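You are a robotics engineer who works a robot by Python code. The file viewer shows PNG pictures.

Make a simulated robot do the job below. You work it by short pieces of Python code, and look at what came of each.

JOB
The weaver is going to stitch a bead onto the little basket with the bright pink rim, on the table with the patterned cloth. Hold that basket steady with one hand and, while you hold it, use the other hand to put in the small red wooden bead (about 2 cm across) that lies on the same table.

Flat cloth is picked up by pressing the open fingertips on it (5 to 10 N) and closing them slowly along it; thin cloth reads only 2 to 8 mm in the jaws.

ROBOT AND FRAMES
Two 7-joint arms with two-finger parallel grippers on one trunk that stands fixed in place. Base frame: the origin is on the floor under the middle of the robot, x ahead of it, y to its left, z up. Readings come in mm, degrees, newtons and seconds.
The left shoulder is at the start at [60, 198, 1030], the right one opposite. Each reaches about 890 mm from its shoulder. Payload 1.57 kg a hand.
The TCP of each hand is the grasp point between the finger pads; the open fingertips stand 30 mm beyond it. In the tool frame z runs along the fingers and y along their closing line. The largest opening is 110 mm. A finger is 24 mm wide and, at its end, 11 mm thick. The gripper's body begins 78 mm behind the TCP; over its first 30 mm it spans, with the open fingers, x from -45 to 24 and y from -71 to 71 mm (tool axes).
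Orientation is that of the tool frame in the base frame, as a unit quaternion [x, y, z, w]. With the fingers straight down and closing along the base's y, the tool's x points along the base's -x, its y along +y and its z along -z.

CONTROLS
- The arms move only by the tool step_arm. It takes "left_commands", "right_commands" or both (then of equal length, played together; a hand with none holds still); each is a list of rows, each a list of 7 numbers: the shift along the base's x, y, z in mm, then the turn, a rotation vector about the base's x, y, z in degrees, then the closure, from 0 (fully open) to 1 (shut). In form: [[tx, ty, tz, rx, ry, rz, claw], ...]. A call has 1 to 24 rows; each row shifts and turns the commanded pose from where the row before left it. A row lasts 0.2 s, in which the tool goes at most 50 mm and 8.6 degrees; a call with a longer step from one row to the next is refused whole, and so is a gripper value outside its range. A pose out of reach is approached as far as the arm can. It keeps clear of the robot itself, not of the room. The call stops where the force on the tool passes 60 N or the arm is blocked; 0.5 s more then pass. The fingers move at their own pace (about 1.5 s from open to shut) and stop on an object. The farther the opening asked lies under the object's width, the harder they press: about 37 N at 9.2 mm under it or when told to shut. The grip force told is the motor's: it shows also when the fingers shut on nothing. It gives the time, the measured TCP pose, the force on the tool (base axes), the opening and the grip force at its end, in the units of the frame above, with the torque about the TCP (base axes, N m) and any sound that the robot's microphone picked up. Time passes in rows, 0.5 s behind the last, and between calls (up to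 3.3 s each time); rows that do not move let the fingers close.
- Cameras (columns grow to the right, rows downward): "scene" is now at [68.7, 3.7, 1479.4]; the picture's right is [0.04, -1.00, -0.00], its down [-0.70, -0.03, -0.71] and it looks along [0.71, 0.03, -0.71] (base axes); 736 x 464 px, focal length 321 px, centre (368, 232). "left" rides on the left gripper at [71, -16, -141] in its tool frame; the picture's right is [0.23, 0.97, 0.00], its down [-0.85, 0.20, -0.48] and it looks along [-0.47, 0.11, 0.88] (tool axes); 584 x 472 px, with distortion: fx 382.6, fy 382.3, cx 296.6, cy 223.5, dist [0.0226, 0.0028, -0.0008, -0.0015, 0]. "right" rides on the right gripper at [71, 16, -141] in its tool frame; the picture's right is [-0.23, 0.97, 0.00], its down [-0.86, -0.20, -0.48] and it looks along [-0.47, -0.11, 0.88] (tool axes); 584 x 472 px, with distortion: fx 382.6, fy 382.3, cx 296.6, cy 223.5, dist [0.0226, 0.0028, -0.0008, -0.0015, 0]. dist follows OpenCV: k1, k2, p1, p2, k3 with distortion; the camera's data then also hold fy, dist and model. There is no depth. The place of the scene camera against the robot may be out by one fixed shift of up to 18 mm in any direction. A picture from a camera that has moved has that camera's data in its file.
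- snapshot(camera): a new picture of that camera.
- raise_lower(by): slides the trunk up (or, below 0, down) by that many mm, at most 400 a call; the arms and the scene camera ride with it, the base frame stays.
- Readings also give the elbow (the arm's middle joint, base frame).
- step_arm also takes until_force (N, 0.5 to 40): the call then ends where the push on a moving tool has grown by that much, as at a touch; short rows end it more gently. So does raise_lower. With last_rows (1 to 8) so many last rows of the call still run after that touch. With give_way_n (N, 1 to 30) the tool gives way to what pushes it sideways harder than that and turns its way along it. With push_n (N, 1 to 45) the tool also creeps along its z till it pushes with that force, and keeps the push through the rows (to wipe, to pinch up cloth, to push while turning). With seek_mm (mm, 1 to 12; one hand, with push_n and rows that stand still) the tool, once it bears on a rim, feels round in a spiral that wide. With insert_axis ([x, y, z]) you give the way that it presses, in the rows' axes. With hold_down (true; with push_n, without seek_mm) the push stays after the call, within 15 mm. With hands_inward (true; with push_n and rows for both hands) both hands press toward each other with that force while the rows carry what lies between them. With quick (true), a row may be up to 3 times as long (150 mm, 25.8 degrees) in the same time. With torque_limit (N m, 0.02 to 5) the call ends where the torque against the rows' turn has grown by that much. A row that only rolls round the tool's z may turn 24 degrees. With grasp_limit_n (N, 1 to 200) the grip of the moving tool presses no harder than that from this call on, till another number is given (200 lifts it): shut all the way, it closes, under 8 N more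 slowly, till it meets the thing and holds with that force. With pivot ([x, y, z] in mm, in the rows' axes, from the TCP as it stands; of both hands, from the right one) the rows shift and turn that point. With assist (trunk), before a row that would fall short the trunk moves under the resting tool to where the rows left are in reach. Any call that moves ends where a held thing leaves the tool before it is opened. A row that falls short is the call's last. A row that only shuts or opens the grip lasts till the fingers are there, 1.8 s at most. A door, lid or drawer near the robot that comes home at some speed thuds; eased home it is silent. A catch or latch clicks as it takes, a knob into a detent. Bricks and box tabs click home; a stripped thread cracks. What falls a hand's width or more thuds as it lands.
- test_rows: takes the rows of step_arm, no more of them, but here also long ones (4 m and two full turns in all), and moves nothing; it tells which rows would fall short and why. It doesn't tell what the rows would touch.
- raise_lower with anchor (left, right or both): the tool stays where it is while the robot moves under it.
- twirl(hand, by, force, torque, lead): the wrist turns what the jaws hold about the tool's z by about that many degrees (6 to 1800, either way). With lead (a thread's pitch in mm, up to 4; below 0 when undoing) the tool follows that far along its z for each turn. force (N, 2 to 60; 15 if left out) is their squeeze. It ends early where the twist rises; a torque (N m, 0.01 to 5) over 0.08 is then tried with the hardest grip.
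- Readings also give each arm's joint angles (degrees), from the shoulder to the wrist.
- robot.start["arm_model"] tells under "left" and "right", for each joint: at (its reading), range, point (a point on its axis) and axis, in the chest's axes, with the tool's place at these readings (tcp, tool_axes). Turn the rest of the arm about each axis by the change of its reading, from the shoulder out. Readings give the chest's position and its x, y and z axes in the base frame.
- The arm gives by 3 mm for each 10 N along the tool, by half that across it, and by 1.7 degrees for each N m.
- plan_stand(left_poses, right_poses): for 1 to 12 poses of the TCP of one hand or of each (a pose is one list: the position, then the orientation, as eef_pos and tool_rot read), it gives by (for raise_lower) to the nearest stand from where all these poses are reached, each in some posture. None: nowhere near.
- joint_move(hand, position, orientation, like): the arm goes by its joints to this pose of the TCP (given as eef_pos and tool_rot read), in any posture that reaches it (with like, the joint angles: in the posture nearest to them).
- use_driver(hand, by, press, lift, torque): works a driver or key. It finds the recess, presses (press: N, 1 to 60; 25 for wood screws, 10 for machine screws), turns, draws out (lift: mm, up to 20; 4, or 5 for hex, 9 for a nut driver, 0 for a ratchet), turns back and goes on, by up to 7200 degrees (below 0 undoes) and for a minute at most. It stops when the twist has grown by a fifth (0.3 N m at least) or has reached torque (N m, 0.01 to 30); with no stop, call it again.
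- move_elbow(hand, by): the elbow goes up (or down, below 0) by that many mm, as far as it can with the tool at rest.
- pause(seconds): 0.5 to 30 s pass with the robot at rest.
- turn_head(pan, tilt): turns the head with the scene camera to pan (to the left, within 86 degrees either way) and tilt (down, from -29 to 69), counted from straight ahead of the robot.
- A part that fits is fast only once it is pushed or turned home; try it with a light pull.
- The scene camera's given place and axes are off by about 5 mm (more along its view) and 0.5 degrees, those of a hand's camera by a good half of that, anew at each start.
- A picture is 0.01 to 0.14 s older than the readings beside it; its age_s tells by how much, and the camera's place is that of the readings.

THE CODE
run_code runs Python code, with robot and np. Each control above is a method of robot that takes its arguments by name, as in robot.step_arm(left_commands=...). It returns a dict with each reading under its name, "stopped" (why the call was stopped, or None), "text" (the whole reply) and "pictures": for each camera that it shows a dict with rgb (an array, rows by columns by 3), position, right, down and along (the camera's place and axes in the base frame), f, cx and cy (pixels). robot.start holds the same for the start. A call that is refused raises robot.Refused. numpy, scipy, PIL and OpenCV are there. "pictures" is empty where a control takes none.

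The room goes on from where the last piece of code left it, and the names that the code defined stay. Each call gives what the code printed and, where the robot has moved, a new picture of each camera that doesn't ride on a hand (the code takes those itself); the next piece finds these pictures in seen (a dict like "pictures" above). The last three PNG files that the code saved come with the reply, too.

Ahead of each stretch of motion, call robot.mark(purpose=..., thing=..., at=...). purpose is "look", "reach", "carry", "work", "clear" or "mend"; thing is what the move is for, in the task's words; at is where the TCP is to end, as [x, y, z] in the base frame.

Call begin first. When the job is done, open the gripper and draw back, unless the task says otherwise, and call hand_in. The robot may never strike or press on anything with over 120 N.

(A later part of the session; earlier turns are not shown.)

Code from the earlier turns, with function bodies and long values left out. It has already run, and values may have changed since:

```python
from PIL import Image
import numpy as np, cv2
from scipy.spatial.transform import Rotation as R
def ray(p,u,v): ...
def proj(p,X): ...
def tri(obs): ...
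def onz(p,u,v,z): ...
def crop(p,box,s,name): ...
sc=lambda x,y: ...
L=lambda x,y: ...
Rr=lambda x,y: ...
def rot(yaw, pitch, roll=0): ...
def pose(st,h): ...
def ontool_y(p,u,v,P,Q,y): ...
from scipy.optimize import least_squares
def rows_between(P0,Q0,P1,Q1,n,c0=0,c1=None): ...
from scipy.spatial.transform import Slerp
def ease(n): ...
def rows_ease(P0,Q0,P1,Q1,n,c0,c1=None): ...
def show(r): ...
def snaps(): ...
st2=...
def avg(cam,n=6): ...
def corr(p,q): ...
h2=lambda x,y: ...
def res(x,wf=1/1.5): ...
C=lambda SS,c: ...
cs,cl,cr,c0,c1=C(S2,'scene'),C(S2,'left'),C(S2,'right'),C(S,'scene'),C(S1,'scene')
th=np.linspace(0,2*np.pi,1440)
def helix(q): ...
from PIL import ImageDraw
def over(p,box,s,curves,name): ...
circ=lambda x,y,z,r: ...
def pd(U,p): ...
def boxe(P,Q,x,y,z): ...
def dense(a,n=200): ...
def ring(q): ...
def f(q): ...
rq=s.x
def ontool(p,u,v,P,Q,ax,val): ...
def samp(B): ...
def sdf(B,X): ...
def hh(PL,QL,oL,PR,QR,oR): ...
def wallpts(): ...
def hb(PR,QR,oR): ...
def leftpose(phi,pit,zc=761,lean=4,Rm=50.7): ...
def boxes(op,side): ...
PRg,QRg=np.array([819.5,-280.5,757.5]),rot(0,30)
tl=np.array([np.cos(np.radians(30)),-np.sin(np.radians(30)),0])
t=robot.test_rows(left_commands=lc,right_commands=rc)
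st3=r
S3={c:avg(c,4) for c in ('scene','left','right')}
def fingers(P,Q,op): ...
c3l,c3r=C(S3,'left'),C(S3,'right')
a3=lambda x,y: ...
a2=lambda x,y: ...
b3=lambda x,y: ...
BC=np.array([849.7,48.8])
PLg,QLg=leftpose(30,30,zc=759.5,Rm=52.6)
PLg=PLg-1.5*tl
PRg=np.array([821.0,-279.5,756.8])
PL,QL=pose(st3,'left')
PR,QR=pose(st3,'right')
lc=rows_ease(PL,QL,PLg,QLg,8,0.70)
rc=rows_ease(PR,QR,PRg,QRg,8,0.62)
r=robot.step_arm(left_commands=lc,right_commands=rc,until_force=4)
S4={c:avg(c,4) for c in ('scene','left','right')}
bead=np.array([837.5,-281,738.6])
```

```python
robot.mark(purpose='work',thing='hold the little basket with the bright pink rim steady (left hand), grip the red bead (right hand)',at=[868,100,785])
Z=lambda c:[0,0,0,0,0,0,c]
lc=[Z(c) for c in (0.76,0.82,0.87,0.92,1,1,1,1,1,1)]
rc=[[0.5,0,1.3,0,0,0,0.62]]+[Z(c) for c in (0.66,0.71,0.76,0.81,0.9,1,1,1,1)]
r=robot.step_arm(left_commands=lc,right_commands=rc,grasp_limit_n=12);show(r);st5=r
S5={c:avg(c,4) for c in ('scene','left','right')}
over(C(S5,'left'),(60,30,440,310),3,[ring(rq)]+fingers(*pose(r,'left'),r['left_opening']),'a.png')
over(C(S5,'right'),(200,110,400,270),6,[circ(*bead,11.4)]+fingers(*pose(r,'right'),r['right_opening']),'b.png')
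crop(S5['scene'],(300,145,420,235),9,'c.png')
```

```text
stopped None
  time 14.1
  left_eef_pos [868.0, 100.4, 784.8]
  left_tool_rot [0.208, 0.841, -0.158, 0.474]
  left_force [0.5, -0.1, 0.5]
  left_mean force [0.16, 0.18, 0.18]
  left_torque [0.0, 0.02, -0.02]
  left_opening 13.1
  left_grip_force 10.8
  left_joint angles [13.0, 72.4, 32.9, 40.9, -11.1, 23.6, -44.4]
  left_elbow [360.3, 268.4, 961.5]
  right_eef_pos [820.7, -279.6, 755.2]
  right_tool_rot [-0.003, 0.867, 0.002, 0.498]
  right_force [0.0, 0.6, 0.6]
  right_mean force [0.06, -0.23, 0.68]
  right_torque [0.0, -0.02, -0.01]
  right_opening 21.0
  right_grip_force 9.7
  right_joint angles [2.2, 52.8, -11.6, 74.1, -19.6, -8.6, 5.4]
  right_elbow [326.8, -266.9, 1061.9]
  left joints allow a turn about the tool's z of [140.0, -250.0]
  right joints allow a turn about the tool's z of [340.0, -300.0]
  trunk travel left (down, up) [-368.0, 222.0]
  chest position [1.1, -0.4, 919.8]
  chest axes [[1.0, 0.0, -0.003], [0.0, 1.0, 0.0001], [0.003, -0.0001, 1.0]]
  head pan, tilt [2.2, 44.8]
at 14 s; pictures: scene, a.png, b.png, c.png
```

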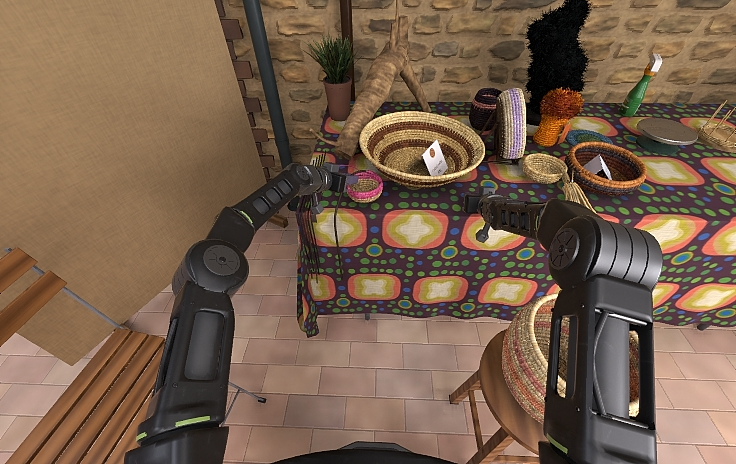

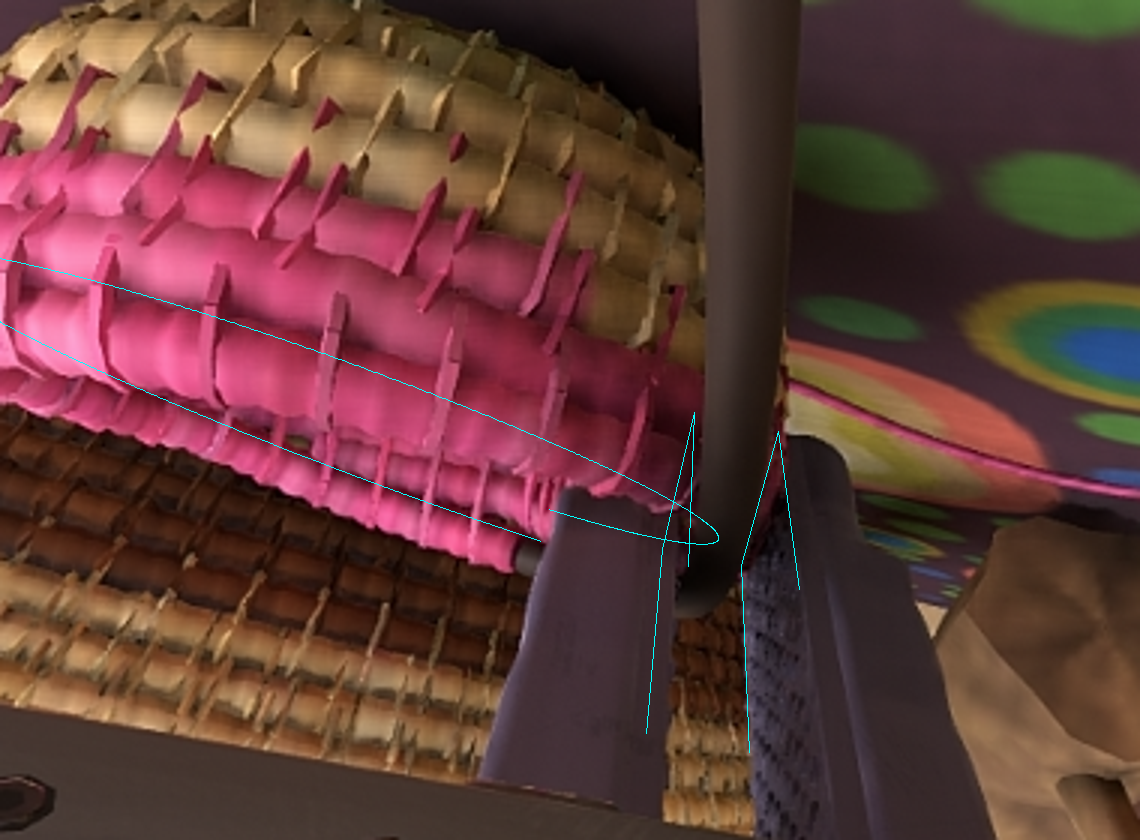

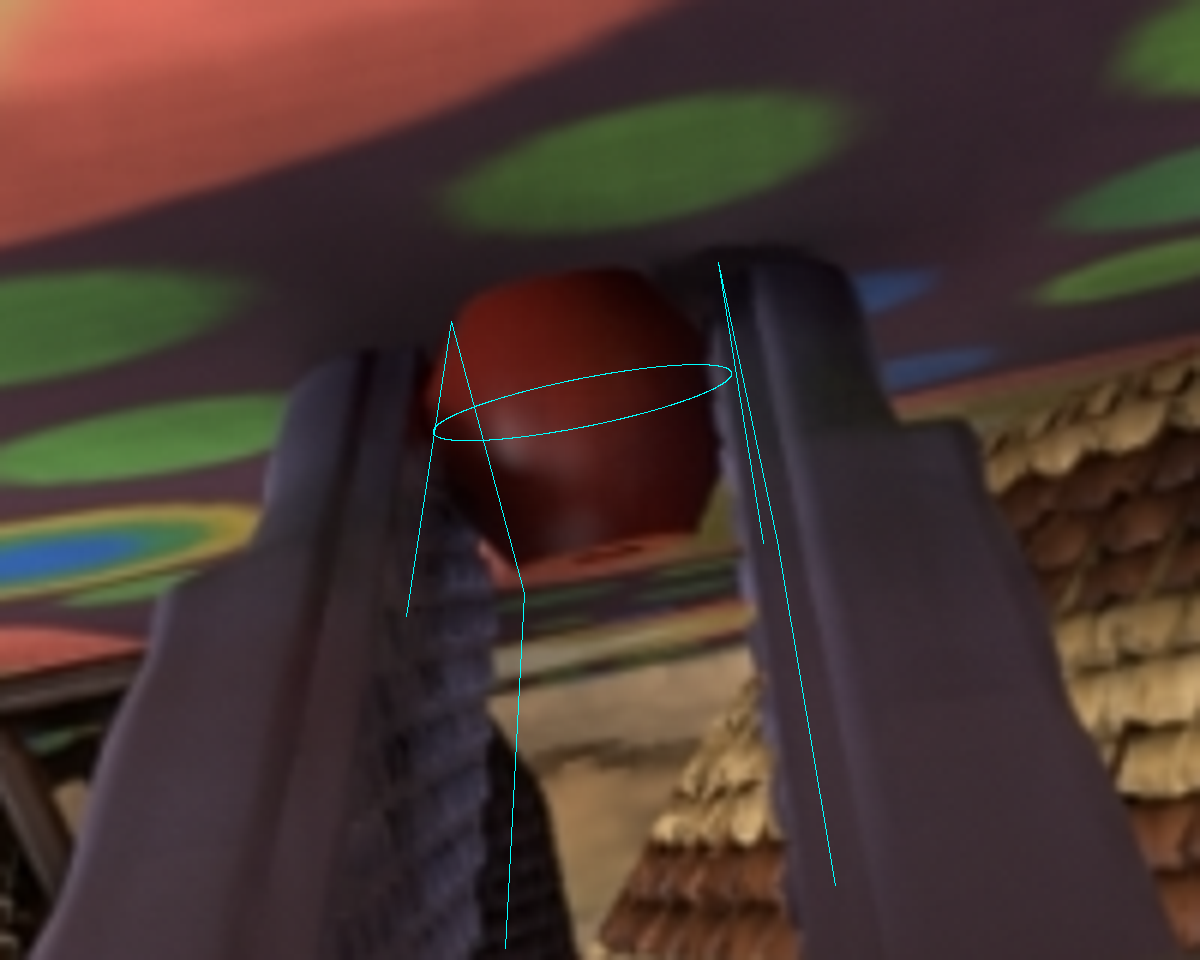

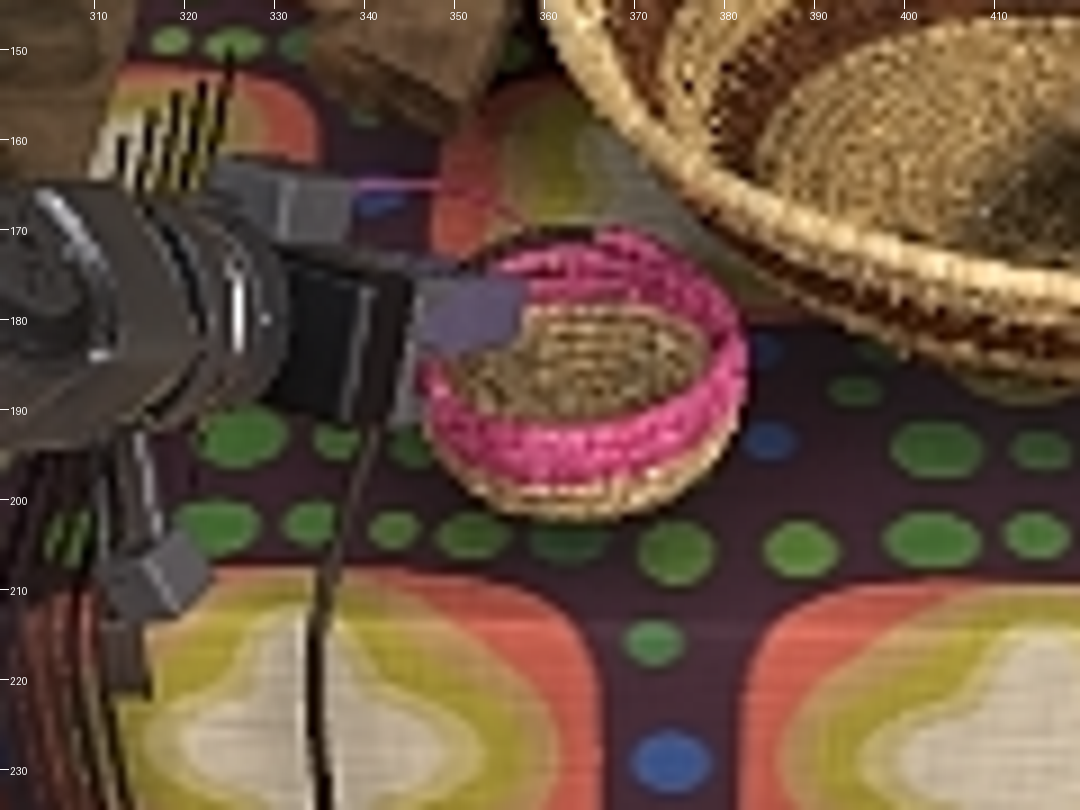

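```python
def basket_motion(SA,SB,init=None):
    ca,cb=C(SA,'left'),C(SB,'left')
    ga,gb=[cv2.cvtColor(s['left']['rgb'],cv2.COLOR_RGB2GRAY) for s in(SA,SB)]
    X=[]
    for z,r_ in[(745,51),(752,55),(760,56),(768,57),(774,57)]:
        for a in np.radians(np.arange(115,205,6)):X.append([BC[0]+r_*np.cos(a),BC[1]+r_*np.sin(a),z])
    for a in np.radians(np.arange(-70,-10,6)):X.append([BC[0]+50*np.cos(a),BC[1]+50*np.sin(a),779])
    X=np.array(X);U=proj(ca,X).astype(np.float32)
    V,ok,er=cv2.calcOpticalFlowPyrLK(ga,gb,U[:,None],None,winSize=(21,21),maxLevel=3);V=V[:,0];ok=ok[:,0]>0
    G0=np.array([876,95,772.])
    f=lambda q:(proj(cb,G0+q[:3]+R.from_rotvec(q[3:],degrees=True).apply(X[ok]-G0))-V[ok]).ravel()
    s=least_squares(f,np.zeros(6),loss='cauchy');return s.x,np.median(abs(s.fun)),G0
q,e,G0=basket_motion(S4,S5);print(q.round(1),e)
nl=np.array([.5,.866,0]);print('about heading',q[3:]@tl,'about normal',q[3:]@nl)
mv=lambda X,q:G0+q[:3]+R.from_rotvec(q[3:],degrees=True).apply(X-G0)
B=mv(circ(*BC,730,36),q);print('foot z',B[:,2].min(),B[:,2].max())
over(C(S5,'scene'),(330,155,400,215),12,[mv(ring(rq),q)],'a.png')
over(C(S5,'left'),(0,0,440,310),3,[mv(ring(rq),q)],'b.png')
```

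```text
[-0.3  2.5 -1.8 -3.6  2.1  1.9] 0.27196073669884413
about heading -4.183410777381983 about normal 0.014559909208925303
foot z 729.5432457736431 734.7953952651295
at 14 s; pictures: a.png, b.png
```

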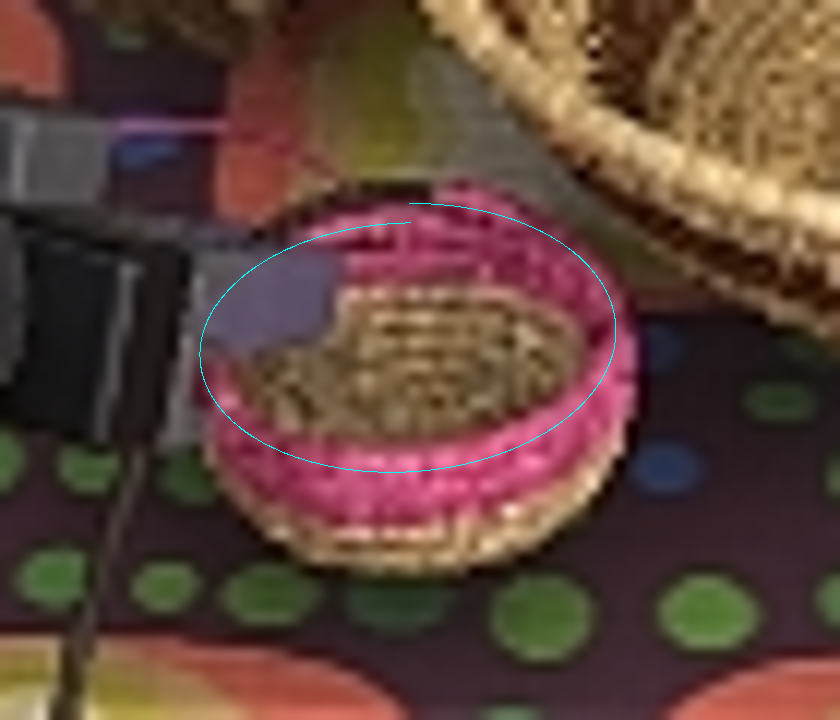

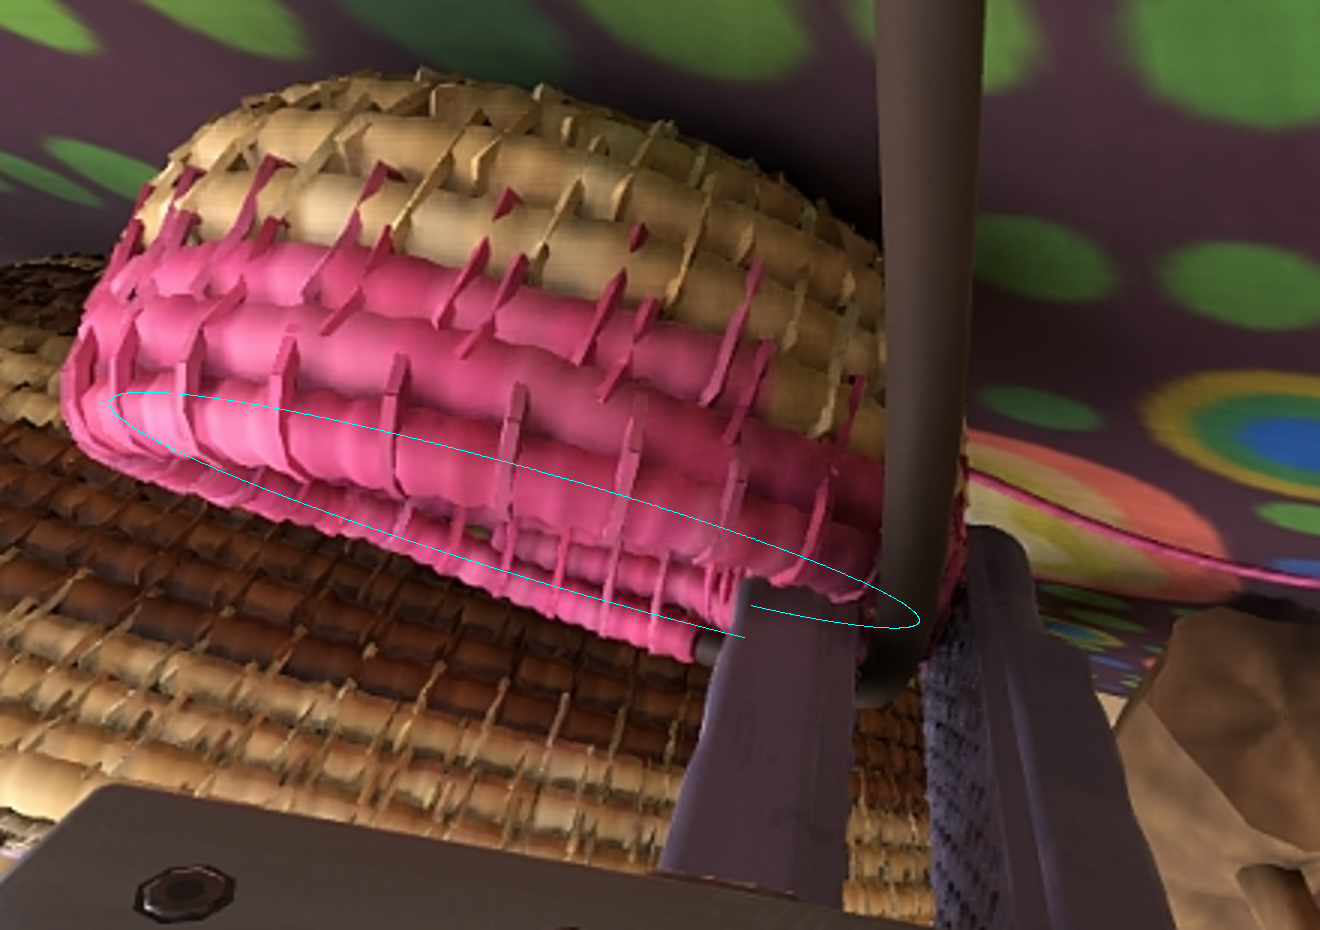

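```python
bs=dense([(361,146),(368,158),(376,166),(385,170.5),(400,175),(420,177.5),(440,177),(455,174.5),(468,169.5),(477,163),(483,148)],400)
for cam,uv in [(cr,(570,440)),(cr,(700,420)),(cr,(830,398)),(cr,(950,372)),(cr,(1100,350)),(cl,(20,292)),(cl,(200,338)),(cl,(380,390)),(cl,(550,440))]:
    c=[tri([(cam,*h2(*uv)),(cs,*u)]) for u in bs];c=[t for t in c if 815<t[0][2]<850];X,e=min(c,key=lambda t:t[1][0]);print(X,e,np.linalg.norm(X[:2]-[1014,-131]).round())
PL,QL=pose(st5,'left');PR,QR=pose(st5,'right')
piv=np.array([*BC,730])+36*nl;dR=R.from_rotvec(4.1*tl,degrees=True)
PLh,QLh=piv+dR.apply(PL-piv)+[0,0,.3],dR*QL;print(PLh)
bt=QR.inv().apply(np.array([837,-279.6,740])-PR);print('bead in tool',bt)
BC0=BC.copy();BC=(piv+dR.apply(mv(np.array([*BC0,770]),q)-piv))[:2];print('BC',BC)
def wallpts(): return np.vstack([circ(*BC,z,r)[::8] for z,r in [(776,53),(769,53),(762,52.5),(755,51.5),(748,49),(741,44),(735,36),(734,25),(734,15),(734,5)]])
out=[]
for pit in(35,38,41):
  for yaw in(24,28,32):
    for bx in(845,849,853,857):
      for by in(42,44,46,48,50):
        Q=rot(yaw,pit)
        for bz in range(749,775,2):
            P=np.array([bx,by,bz])-Q.apply(bt)
            if hb(P,Q,28)>=3:break
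        rch=np.linalg.norm(P-Q.apply([0,0,243])-[61,-198,920])
        if rch>636:continue
        c=hh(PLh,QLh,13,P,Q,28)
        if c[0]>=5 and c[1]>=12:out.append((bz,pit,yaw,bx,by,round(rch),*map(float,c),float(hb(P,Q,28))))
for o in sorted(out)[:14]:print(o)
```

```text
[ 984.5 -323.7  821.8] [0.1, 0.1] 195.0
[ 858.3 -255.4  830.9] [0.0, 0.0] 199.0
[ 826.6 -212.1  833.8] [0.1, 0.1] 204.0
[ 815.4 -176.1  833.8] [0.1, 0.1] 204.0
[ 806.3 -136.   836.9] [0.1, 0.1] 208.0
[ 811.5 -111.9  831.8] [0.0, 0.0] 203.0
[825.  -35.8 836.3] [0.2, 0.2] 212.0
[859.9  17.8 840.6] [0.1, 0.1] 214.0
[938.2  55.9 844.4] [0.2, 0.2] 202.0
[866.01814475  96.96732601 786.23510507]
bead in tool [ 4.9173305  -0.12459483 21.73785493]
BC [849.49432724  47.88876129]
(759, 38, 32, 853, 50, 633, 5.6, 15.1, 3.9)
(761, 38, 32, 853, 48, 633, 5.2, 16.8, 3.9)
(763, 38, 28, 849, 46, 624, 7.0, 15.2, 3.1)
(763, 38, 28, 849, 48, 625, 5.6, 13.5, 4.1)
(763, 38, 32, 849, 46, 628, 8.2, 20.6, 3.1)
(763, 38, 32, 849, 48, 629, 6.9, 18.8, 4.1)
(763, 38, 32, 849, 50, 629, 5.8, 17.1, 3.8)
(763, 38, 32, 853, 46, 632, 5.8, 18.6, 3.8)
(763, 41, 28, 845, 46, 629, 9.2, 13.2, 3.2)
(763, 41, 28, 849, 44, 633, 8.4, 12.9, 3.4)
(763, 41, 32, 845, 46, 633, 9.5, 18.4, 3.1)
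(765, 35, 28, 849, 48, 616, 5.4, 17.3, 3.6)
(765, 35, 28, 853, 46, 620, 5.1, 17.1, 3.7)
(765, 35, 32, 849, 48, 621, 6.5, 22.9, 3.6)
at 14 s; pictures: none, as the robot has not moved
```

```python
bq=np.array([1014,-131,833,203.])
def overg(p,box,s,curves,name):
    crop(p,box,s,name);im=Image.open(name);d=ImageDraw.Draw(im)
    for X in curves:
        k=((X-p['position'])@p['along'])>40
        U=(proj(p,X[k])-box[:2]+.5)*s
        for u in U[::2]:
            if abs(u).max()<5000:d.ellipse([u[0]-1,u[1]-1,u[0]+1,u[1]+1],fill='cyan')
    im.save(name)
overg(cl,(0,100,360,260),4,[circ(*bq)],'a.png')
overg(C(S3,'right'),(260,150,584,310),4,[circ(*bq)],'b.png')
overg(cs,(345,100,495,205),9,[circ(*bq)],'c.png')
```

```text
at 14 s; pictures: a.png, b.png, c.png
```

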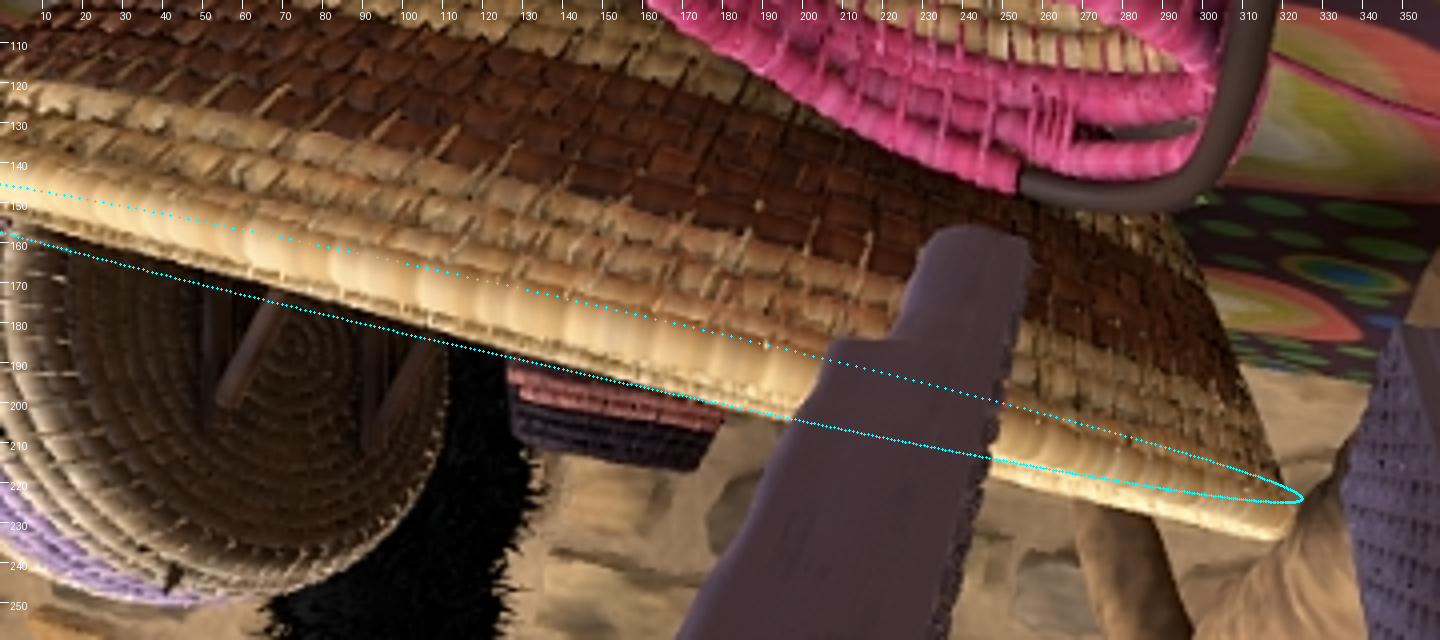

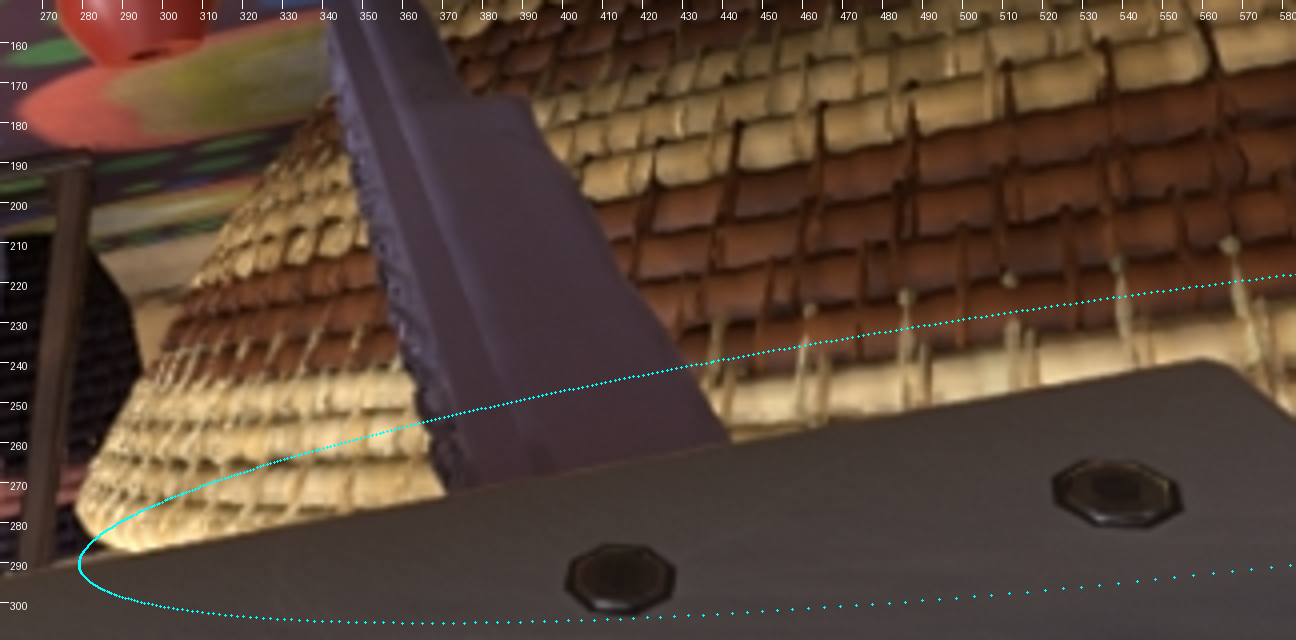

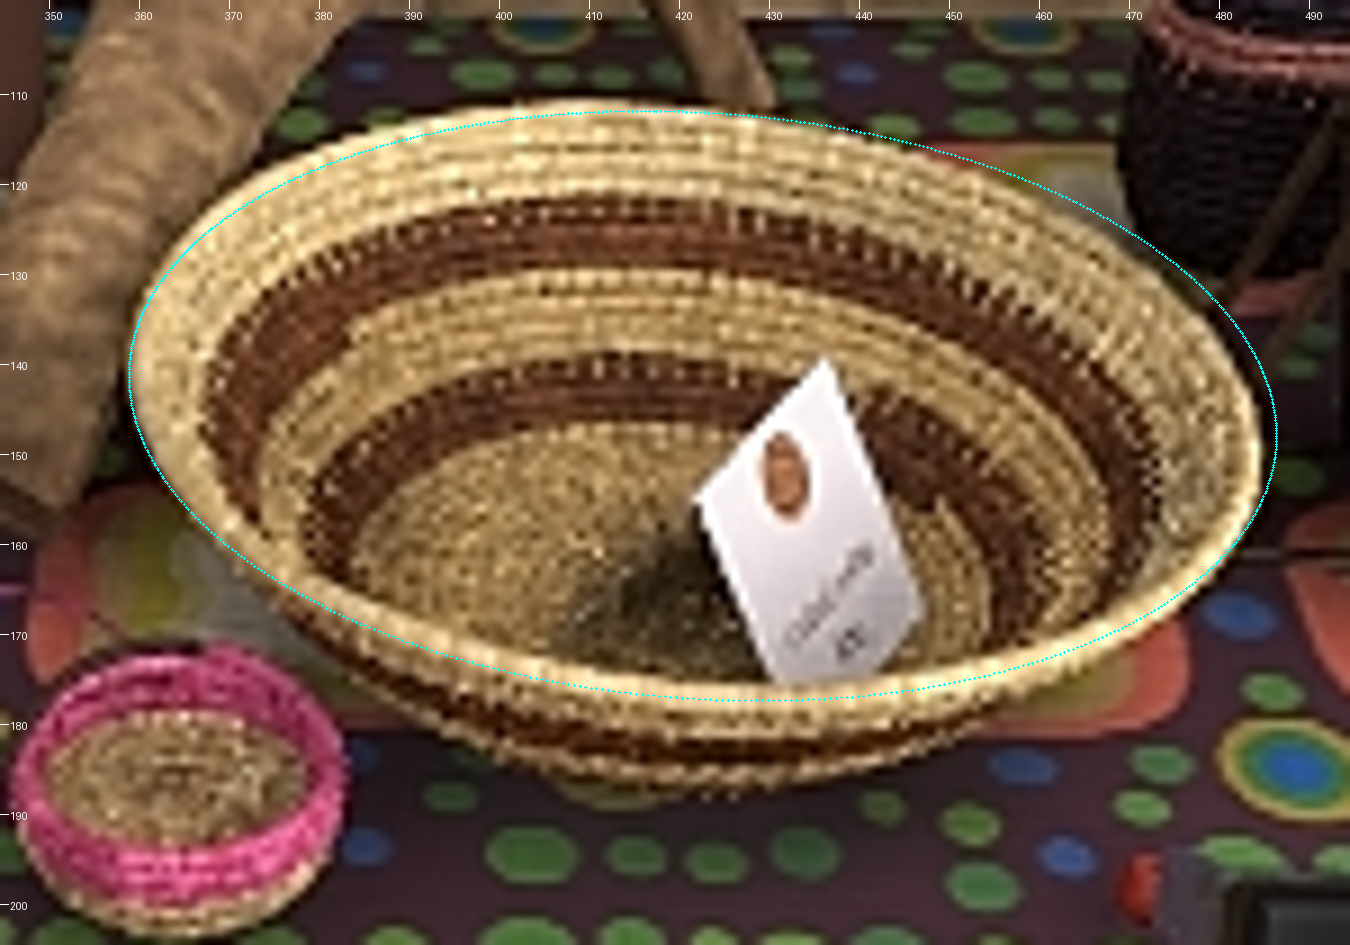

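```python
def bowl(q,dr=0,dz=0):
    r=q[3]+dr+q[6]*np.cos(2*th)+q[7]*np.sin(2*th)
    return np.stack([q[0]+r*np.cos(th),q[1]+r*np.sin(th),q[2]+dz+q[4]*np.cos(th)+q[5]*np.sin(th)],1)
s9=lambda x,y:(345+x/9-.5,100+y/9-.5);l4=lambda x,y:(x/4-.5,100+y/4-.5)
ob=[(cs,s9(*p),0) for p in [(145,370),(170,465),(240,548),(350,615),(480,663),(620,688),(780,697),(940,680),(1080,642),(1190,570),(1247,470),(1225,370),(1090,240),(900,152),(620,108),(400,130),(230,220)]]
ob+=[(cl,l4(*p),1) for p in [(20,188),(200,230),(400,280),(600,332),(790,385),(1030,452),(1170,490),(1275,520)]]
ob+=[(cr,h2(*p),1) for p in [(575,438),(690,418),(850,385),(950,370),(1100,348)]]
def f(q):
    B=bowl(q);o=[]
    for cam,uv,near in ob:
        k=slice(None) if not near else (slice(280,900) if cam is cl else slice(600,1080))
        o.append(pd(proj(cam,B[k]),np.array(uv))/(1.5 if near else .5))
    return o+[q[6]/3,q[7]/3]
s=least_squares(f,[1014,-131,833,198,0,5,0,0]);bq=s.x;print(bq.round(1),s.fun.round(1))
BP=np.vstack([bowl(bq,-d*.6,-d)[440:1040:3] for d in range(0,100,7)])
def hbowl(P,Q,op): return round(float(sdf(boxes(op,1),Q.inv().apply(BP-P)).min()-7),1)
print('now',hbowl(PR,QR,21))
out=[]
for pit in(29,32,35,38):
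  for yaw in(20,24,28,32):
   for rl_ in (0,-8):
    for bx in(841,845,849,853):
      for by in(42,45,48):
        Q=rot(yaw,pit,rl_)
        for bz in range(755,781,2):
            P=np.array([bx,by,bz])-Q.apply(bt)
            if hb(P,Q,28)>=3:break
        rch=np.linalg.norm(P-Q.apply([0,0,243])-[61,-198,920])
        if rch>636:continue
        c=hh(PLh,QLh,13,P,Q,28)
        if c[0]>=5 and c[1]>=10:
            w=min(hbowl(P,Q,28),hbowl(P+[-5,-3,12],Q,28))
            if w>=10:out.append((bz,pit,yaw,rl_,bx,by,round(rch),*map(float,c),float(hb(P,Q,28)),w))
for o in sorted(out)[:24]:print(o)
```

```text
[ 1.0134e+03 -1.2950e+02  8.3320e+02  2.0010e+02 -9.0000e-01  8.3000e+00
  3.4000e+00 -3.7000e+00] [-1.1  0.1  1.2  0.9  0.6 -0.4 -0.7 -1.  -0.   0.1  0.9 -0.3 -1.4 -0.1
  1.   1.8 -1.1  1.2  1.3  1.1  0.7 -0.  -0.7 -0.6 -0.1  1.8 -0.5  0.1
 -1.1 -2.5  1.1 -1.2]
now 40.4
(763, 38, 24, -8, 853, 45, 625, 6.2, 10.1, 3.9, 10.0)
(765, 35, 20, -8, 853, 42, 614, 7.4, 10.0, 3.6, 16.4)
(765, 35, 24, -8, 853, 42, 616, 8.3, 16.2, 3.4, 10.8)
(765, 35, 24, -8, 853, 45, 616, 5.7, 13.6, 3.2, 12.0)
(765, 38, 24, -8, 849, 42, 620, 10.3, 14.7, 3.0, 12.8)
(765, 38, 24, 0, 849, 45, 621, 6.8, 10.6, 3.8, 12.0)
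(767, 32, 24, 0, 849, 48, 606, 5.0, 15.3, 3.3, 16.1)
(767, 32, 28, 0, 849, 48, 609, 5.8, 21.1, 3.3, 10.4)
(767, 35, 24, 0, 849, 45, 613, 7.2, 14.3, 3.6, 13.9)
(767, 38, 24, -8, 849, 45, 621, 7.5, 12.1, 4.2, 14.7)
(767, 38, 24, 0, 845, 45, 617, 8.8, 12.6, 4.1, 16.1)
(767, 38, 24, 0, 845, 48, 618, 6.0, 10.0, 4.0, 17.3)
(767, 38, 24, 0, 849, 42, 620, 9.4, 13.2, 3.0, 11.8)
(767, 38, 28, -8, 849, 48, 625, 6.2, 15.4, 3.7, 10.3)
(767, 38, 28, 0, 845, 45, 620, 8.4, 18.0, 4.2, 10.8)
(767, 38, 28, 0, 845, 48, 621, 5.6, 15.5, 4.0, 12.0)
(769, 29, 24, 0, 849, 48, 599, 5.4, 18.7, 3.0, 18.1)
(769, 29, 28, 0, 849, 48, 602, 5.3, 24.7, 3.0, 12.0)
(769, 32, 20, -8, 853, 42, 606, 7.6, 13.1, 4.6, 17.2)
(769, 32, 20, -8, 853, 45, 607, 5.0, 10.5, 4.3, 19.0)
(769, 32, 20, 0, 849, 45, 603, 6.8, 11.9, 3.5, 21.4)
(769, 32, 24, -8, 853, 42, 608, 8.5, 19.4, 4.3, 13.4)
(769, 32, 24, -8, 853, 45, 609, 5.9, 16.8, 4.2, 14.6)
(769, 32, 24, 0, 849, 45, 605, 7.6, 17.9, 3.5, 15.7)
at 14 s; pictures: none, as the robot has not moved
```

```python
from scipy.interpolate import CubicSpline
QRf=rot(24,37,-6);PRf=np.array([850.5,44,764.5])-QRf.apply(bt);print(PRf)
tr=np.array([np.cos(np.radians(24)),np.sin(np.radians(24)),0])
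PRa=PRf-26*tr+[0,0,36]
W=np.array([PR,PR+[-20,3,27],[762,-225,815],[738,-125,828],[757,-25,828],PRa])
def path(W,Q0,Q1,n,lo=0.1,hi=0.9):
    u=np.r_[0,np.cumsum(np.linalg.norm(np.diff(W,axis=0),axis=1))];u/=u[-1]
    s=ease(n);Ps=CubicSpline(u,W,bc_type='natural')(s)
    Qs=Slerp([0,1],R.concatenate([Q0,Q1]))(np.clip((s-lo)/(hi-lo),0,1));return Ps,Qs
def torows(Ps,Qs,c):
    c=np.broadcast_to(c,len(Ps)-1)
    return [[*map(float,Ps[i+1]-Ps[i]),*map(float,(Qs[i+1]*Qs[i].inv()).as_rotvec(degrees=True)),float(c[i])] for i in range(len(Ps)-1)]
Ps,Qs=path(W,QR,QRf,20)
for P,Q in zip(Ps,Qs):print(P.round(),hbowl(P,Q,21),hb(P,Q,21),*hh(PLh,QLh,13,P,Q,21))
for a in np.linspace(0,1,5):
    P=PRa+(PRf-PRa)*a;print('down',P.round(),hbowl(P,QRf,28),hb(P,QRf,28),*hh(PLh,QLh,13,P,QRf,28))
rc=torows(Ps,Qs,1);lc=rows_ease(PL,QL,PLh,QLh,6,1)+[Z(1)]*14
print(robot.test_rows(left_commands=lc+[Z(1)]*4,right_commands=rc+rows_between(PRa,QRf,PRf,QRf,4,1))['text'])
```

```text
[837.06232538  38.71544482 781.47740786]
[ 821. -280.  755.] 40.4 231.0 313.7 301.1
[ 817. -280.  761.] 40.1 233.4 315.4 301.0
[ 810. -279.  770.] 39.7 236.8 317.8 300.7
[ 802. -277.  781.] 38.6 240.1 319.9 299.2
[ 791. -270.  793.] 36.8 239.5 318.7 294.6
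[ 780. -257.  803.] 34.5 227.5 306.3 285.8
[ 768. -238.  811.] 32.7 211.0 287.4 273.0
[ 758. -215.  818.] 32.2 192.0 266.1 258.0
[ 749. -192.  822.] 33.6 172.3 242.6 242.2
[ 743. -166.  825.] 33.8 151.8 217.0 217.0
[ 739. -140.  827.] 31.5 130.8 190.7 190.7
[ 738. -113.  829.] 30.4 109.8 163.7 163.7
[739. -86. 829.] 30.5 89.8 136.6 136.6
[743. -60. 830.] 31.0 71.8 110.6 110.6
[751. -37. 829.] 31.0 55.3 87.0 87.0
[761. -18. 827.] 29.8 39.7 67.7 67.7
[774.  -4. 825.] 28.1 24.7 54.5 54.5
[787.   8. 823.] 26.2 14.0 45.6 45.6
[799.  17. 820.] 24.5 12.7 35.8 35.8
[808.  24. 819.] 21.2 16.7 31.0 31.0
[813.  28. 817.] 19.4 19.6 25.2 28.2
down [813.  28. 817.] 16.2 18.1 23.4 25.2
down [819.  31. 808.] 17.3 15.0 18.1 26.6
down [825.  33. 799.] 19.4 11.5 12.9 23.4
down [831.  36. 790.] 19.5 6.6 9.6 18.2
down [837.  39. 781.] 12.2 3.6 7.5 12.9
every row is in reach
at 14 s; pictures: scene
```

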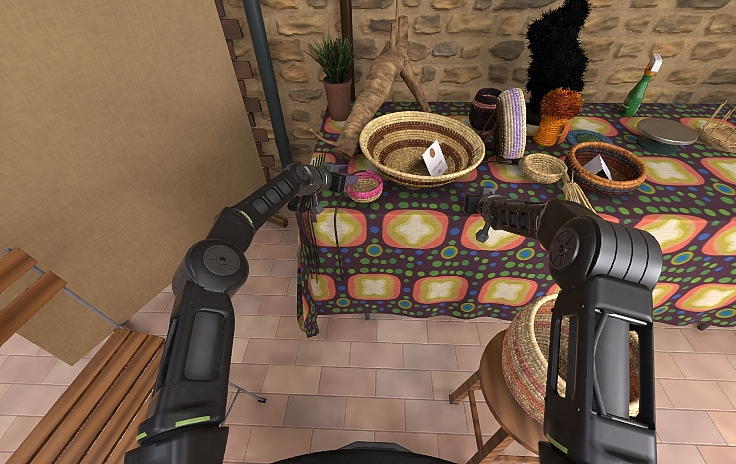

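```python
W[4,2]=834;W[3,2]=831;W[5,2]+=2
Ps,Qs=path(W,QR,QRf,20);rc=torows(Ps,Qs,1)
robot.mark(purpose='carry',thing='small red wooden bead',at=[float(v) for v in PRf.round()])
r=robot.step_arm(left_commands=lc,right_commands=rc);show(r);st6=r
S6={c:avg(c,4) for c in ('scene','left','right')}
print(basket_motion(S4,S6)[:2])
over(C(S6,'left'),(0,0,440,310),3,[ring(rq)]+fingers(*pose(r,'right'),r['right_opening']),'a.png')
over(C(S6,'right'),(100,0,584,310),3,[ring(rq)]+fingers(PRf,QRf,21+23)+fingers(*pose(r,'left'),r['left_opening']+23),'b.png')
crop(S6['scene'],(310,145,430,235),9,'c.png')
```

```text
stopped None
  time 18.6
  left_eef_pos [866.9, 97.8, 785.5]
  left_tool_rot [0.225, 0.836, -0.131, 0.483]
  left_force [0.4, -0.2, 0.0]
  left_torque [0.0, -0.01, -0.01]
  left_opening 13.0
  left_grip_force 10.0
  left_joint angles [12.4, 70.6, 30.7, 44.6, -12.6, 19.8, -44.0]
  left_elbow [359.2, 267.7, 974.2]
  right_eef_pos [813.1, 29.0, 820.4]
  right_tool_rot [-0.231, 0.864, 0.072, 0.441]
  right_force [0.3, 0.5, -0.3]
  right_torque [0.02, 0.05, -0.02]
  right_opening 21.0
  right_grip_force 9.3
  right_joint angles [-15.5, 59.5, -0.9, 59.4, -19.3, 14.5, -6.8]
  right_elbow [333.9, -169.2, 1063.1]
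  left joints allow a turn about the tool's z of [150.0, -250.0]
  right joints allow a turn about the tool's z of [230.0, -190.0]
  trunk travel left (down, up) [-368.0, 222.0]
  chest position [1.2, 0.1, 919.8]
  chest axes [[1.0, 0.0, -0.003], [0.0, 1.0, -0.0004], [0.003, 0.0004, 1.0]]
  head pan, tilt [2.2, 44.8]
(array([-1.2362012 ,  0.28221201,  0.28941085, -0.48514824,  0.0137768 ,
        1.79854116]), np.float64(0.2378667294082959))
at 19 s; pictures: scene, a.png, b.png, c.png
```

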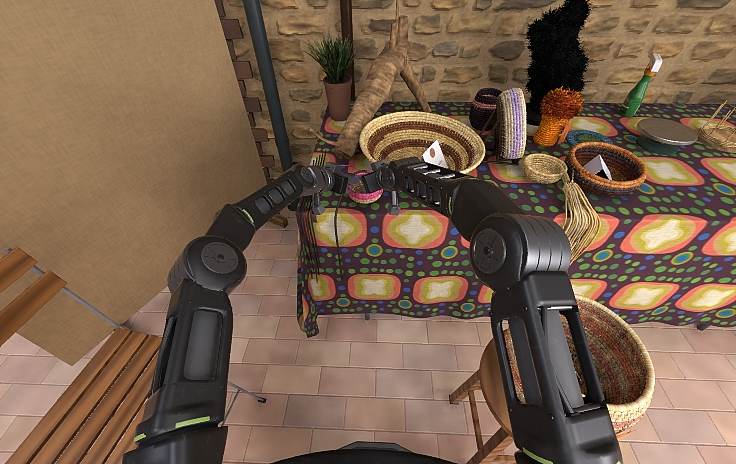

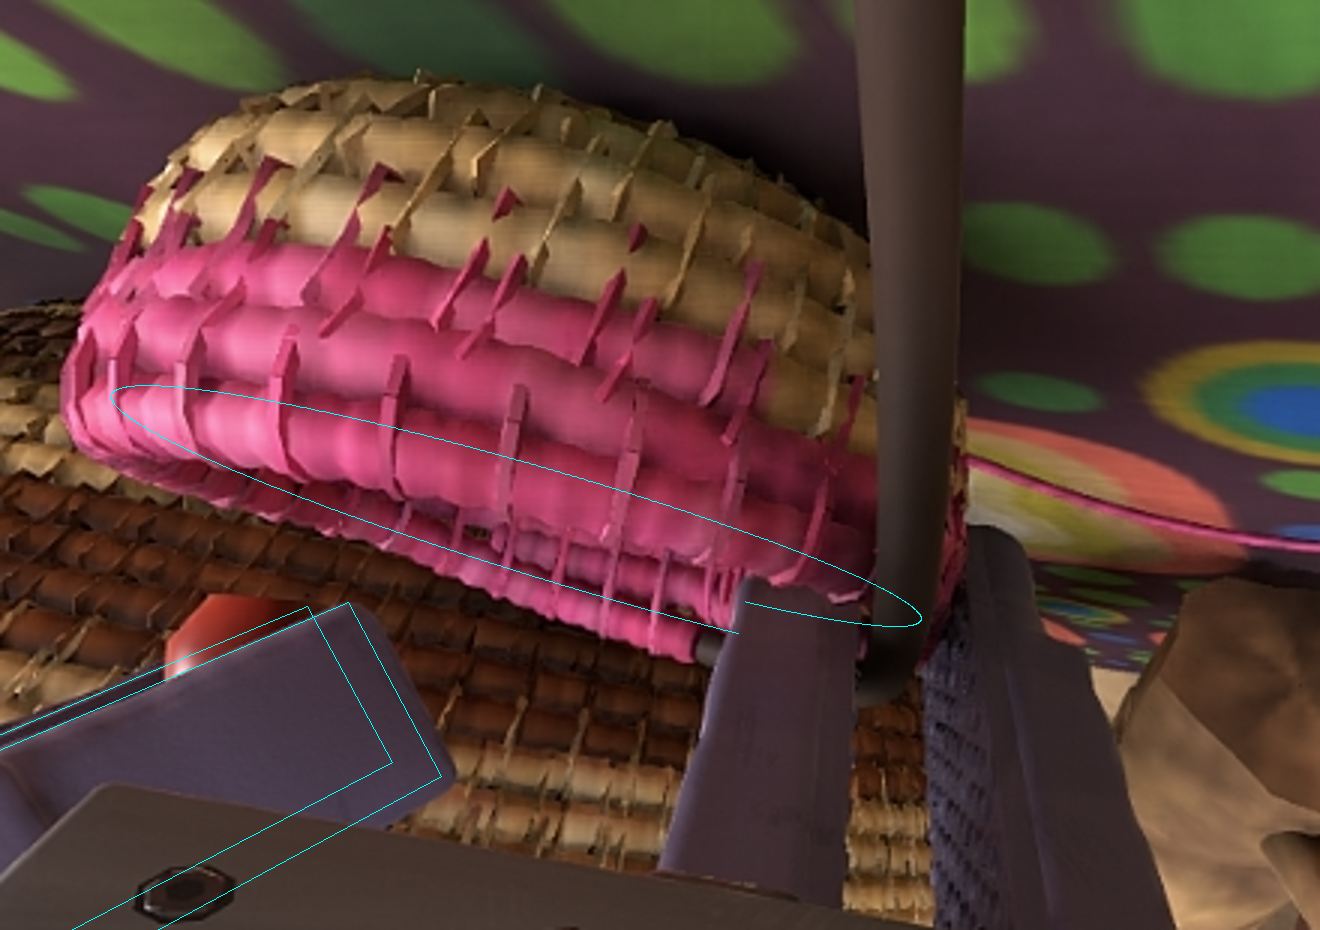

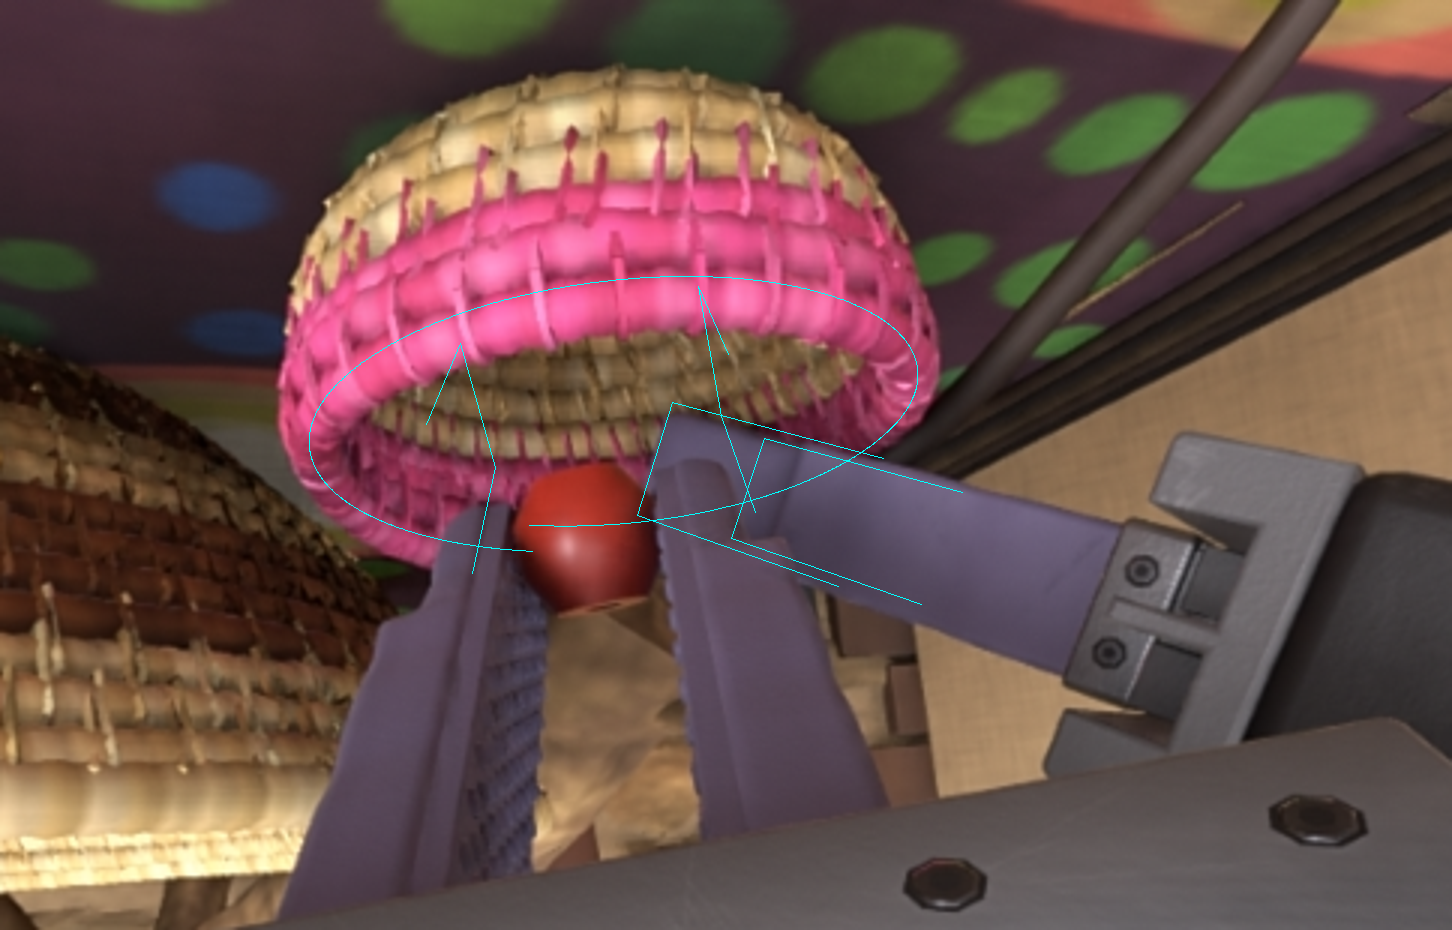

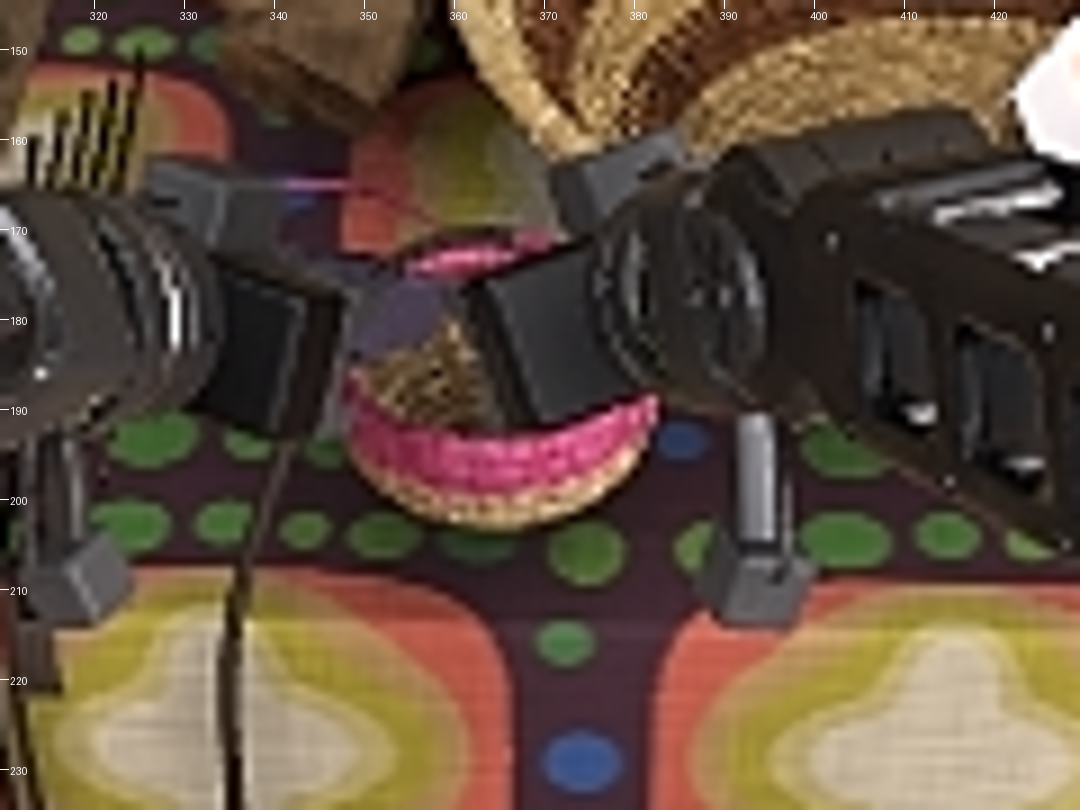

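```python
PR,QR=pose(st6,'right')
robot.mark(purpose='carry',thing='small red wooden bead',at=[float(v) for v in PRf.round()])
r=robot.step_arm(right_commands=rows_ease(PR,QR,PRf+[0.5,0,0.5],QRf,8,1),until_force=3);show(r);st7=r
S7={c:avg(c,4) for c in ('scene','left','right')}
print(basket_motion(S4,S7)[:2])
over(C(S7,'left'),(0,0,440,310),3,[],'a.png')
over(C(S7,'right'),(100,0,584,310),3,[],'b.png')
crop(S7['scene'],(310,145,430,235),9,'c.png')
```

```text
stopped None
  time 21.4
  left_eef_pos [866.9, 97.8, 785.5]
  left_tool_rot [0.225, 0.836, -0.131, 0.483]
  left_force [-0.1, -0.1, -0.2]
  left_torque [0.02, -0.01, 0.02]
  left_opening 13.0
  left_grip_force 10.1
  left_joint angles [12.4, 70.6, 30.8, 44.6, -12.6, 19.8, -44.0]
  left_elbow [359.2, 267.7, 974.2]
  right_eef_pos [839.1, 38.8, 781.5]
  right_tool_rot [-0.233, 0.865, 0.067, 0.44]
  right_force [0.2, 0.4, 0.5]
  right_torque [0.01, 0.03, 0.0]
  right_opening 21.0
  right_grip_force 10.1
  right_joint angles [-13.9, 69.9, 0.9, 46.5, -19.3, 17.1, -9.2]
  right_elbow [353.6, -157.2, 1013.0]
  right joints allow a turn about the tool's z of [220.0, -180.0]
  trunk travel left (down, up) [-368.0, 222.0]
  chest position [1.3, 0.1, 919.8]
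  chest axes [[1.0, 0.0, -0.0031], [0.0, 1.0, -0.0005], [0.0031, 0.0005, 1.0]]
  head pan, tilt [2.2, 44.8]
(array([-1.27005929,  0.49007058,  0.38523712, -0.56410356, -0.04845961,
        1.90012758]), np.float64(0.3018442420586922))
at 21 s; pictures: scene, a.png, b.png, c.png
```

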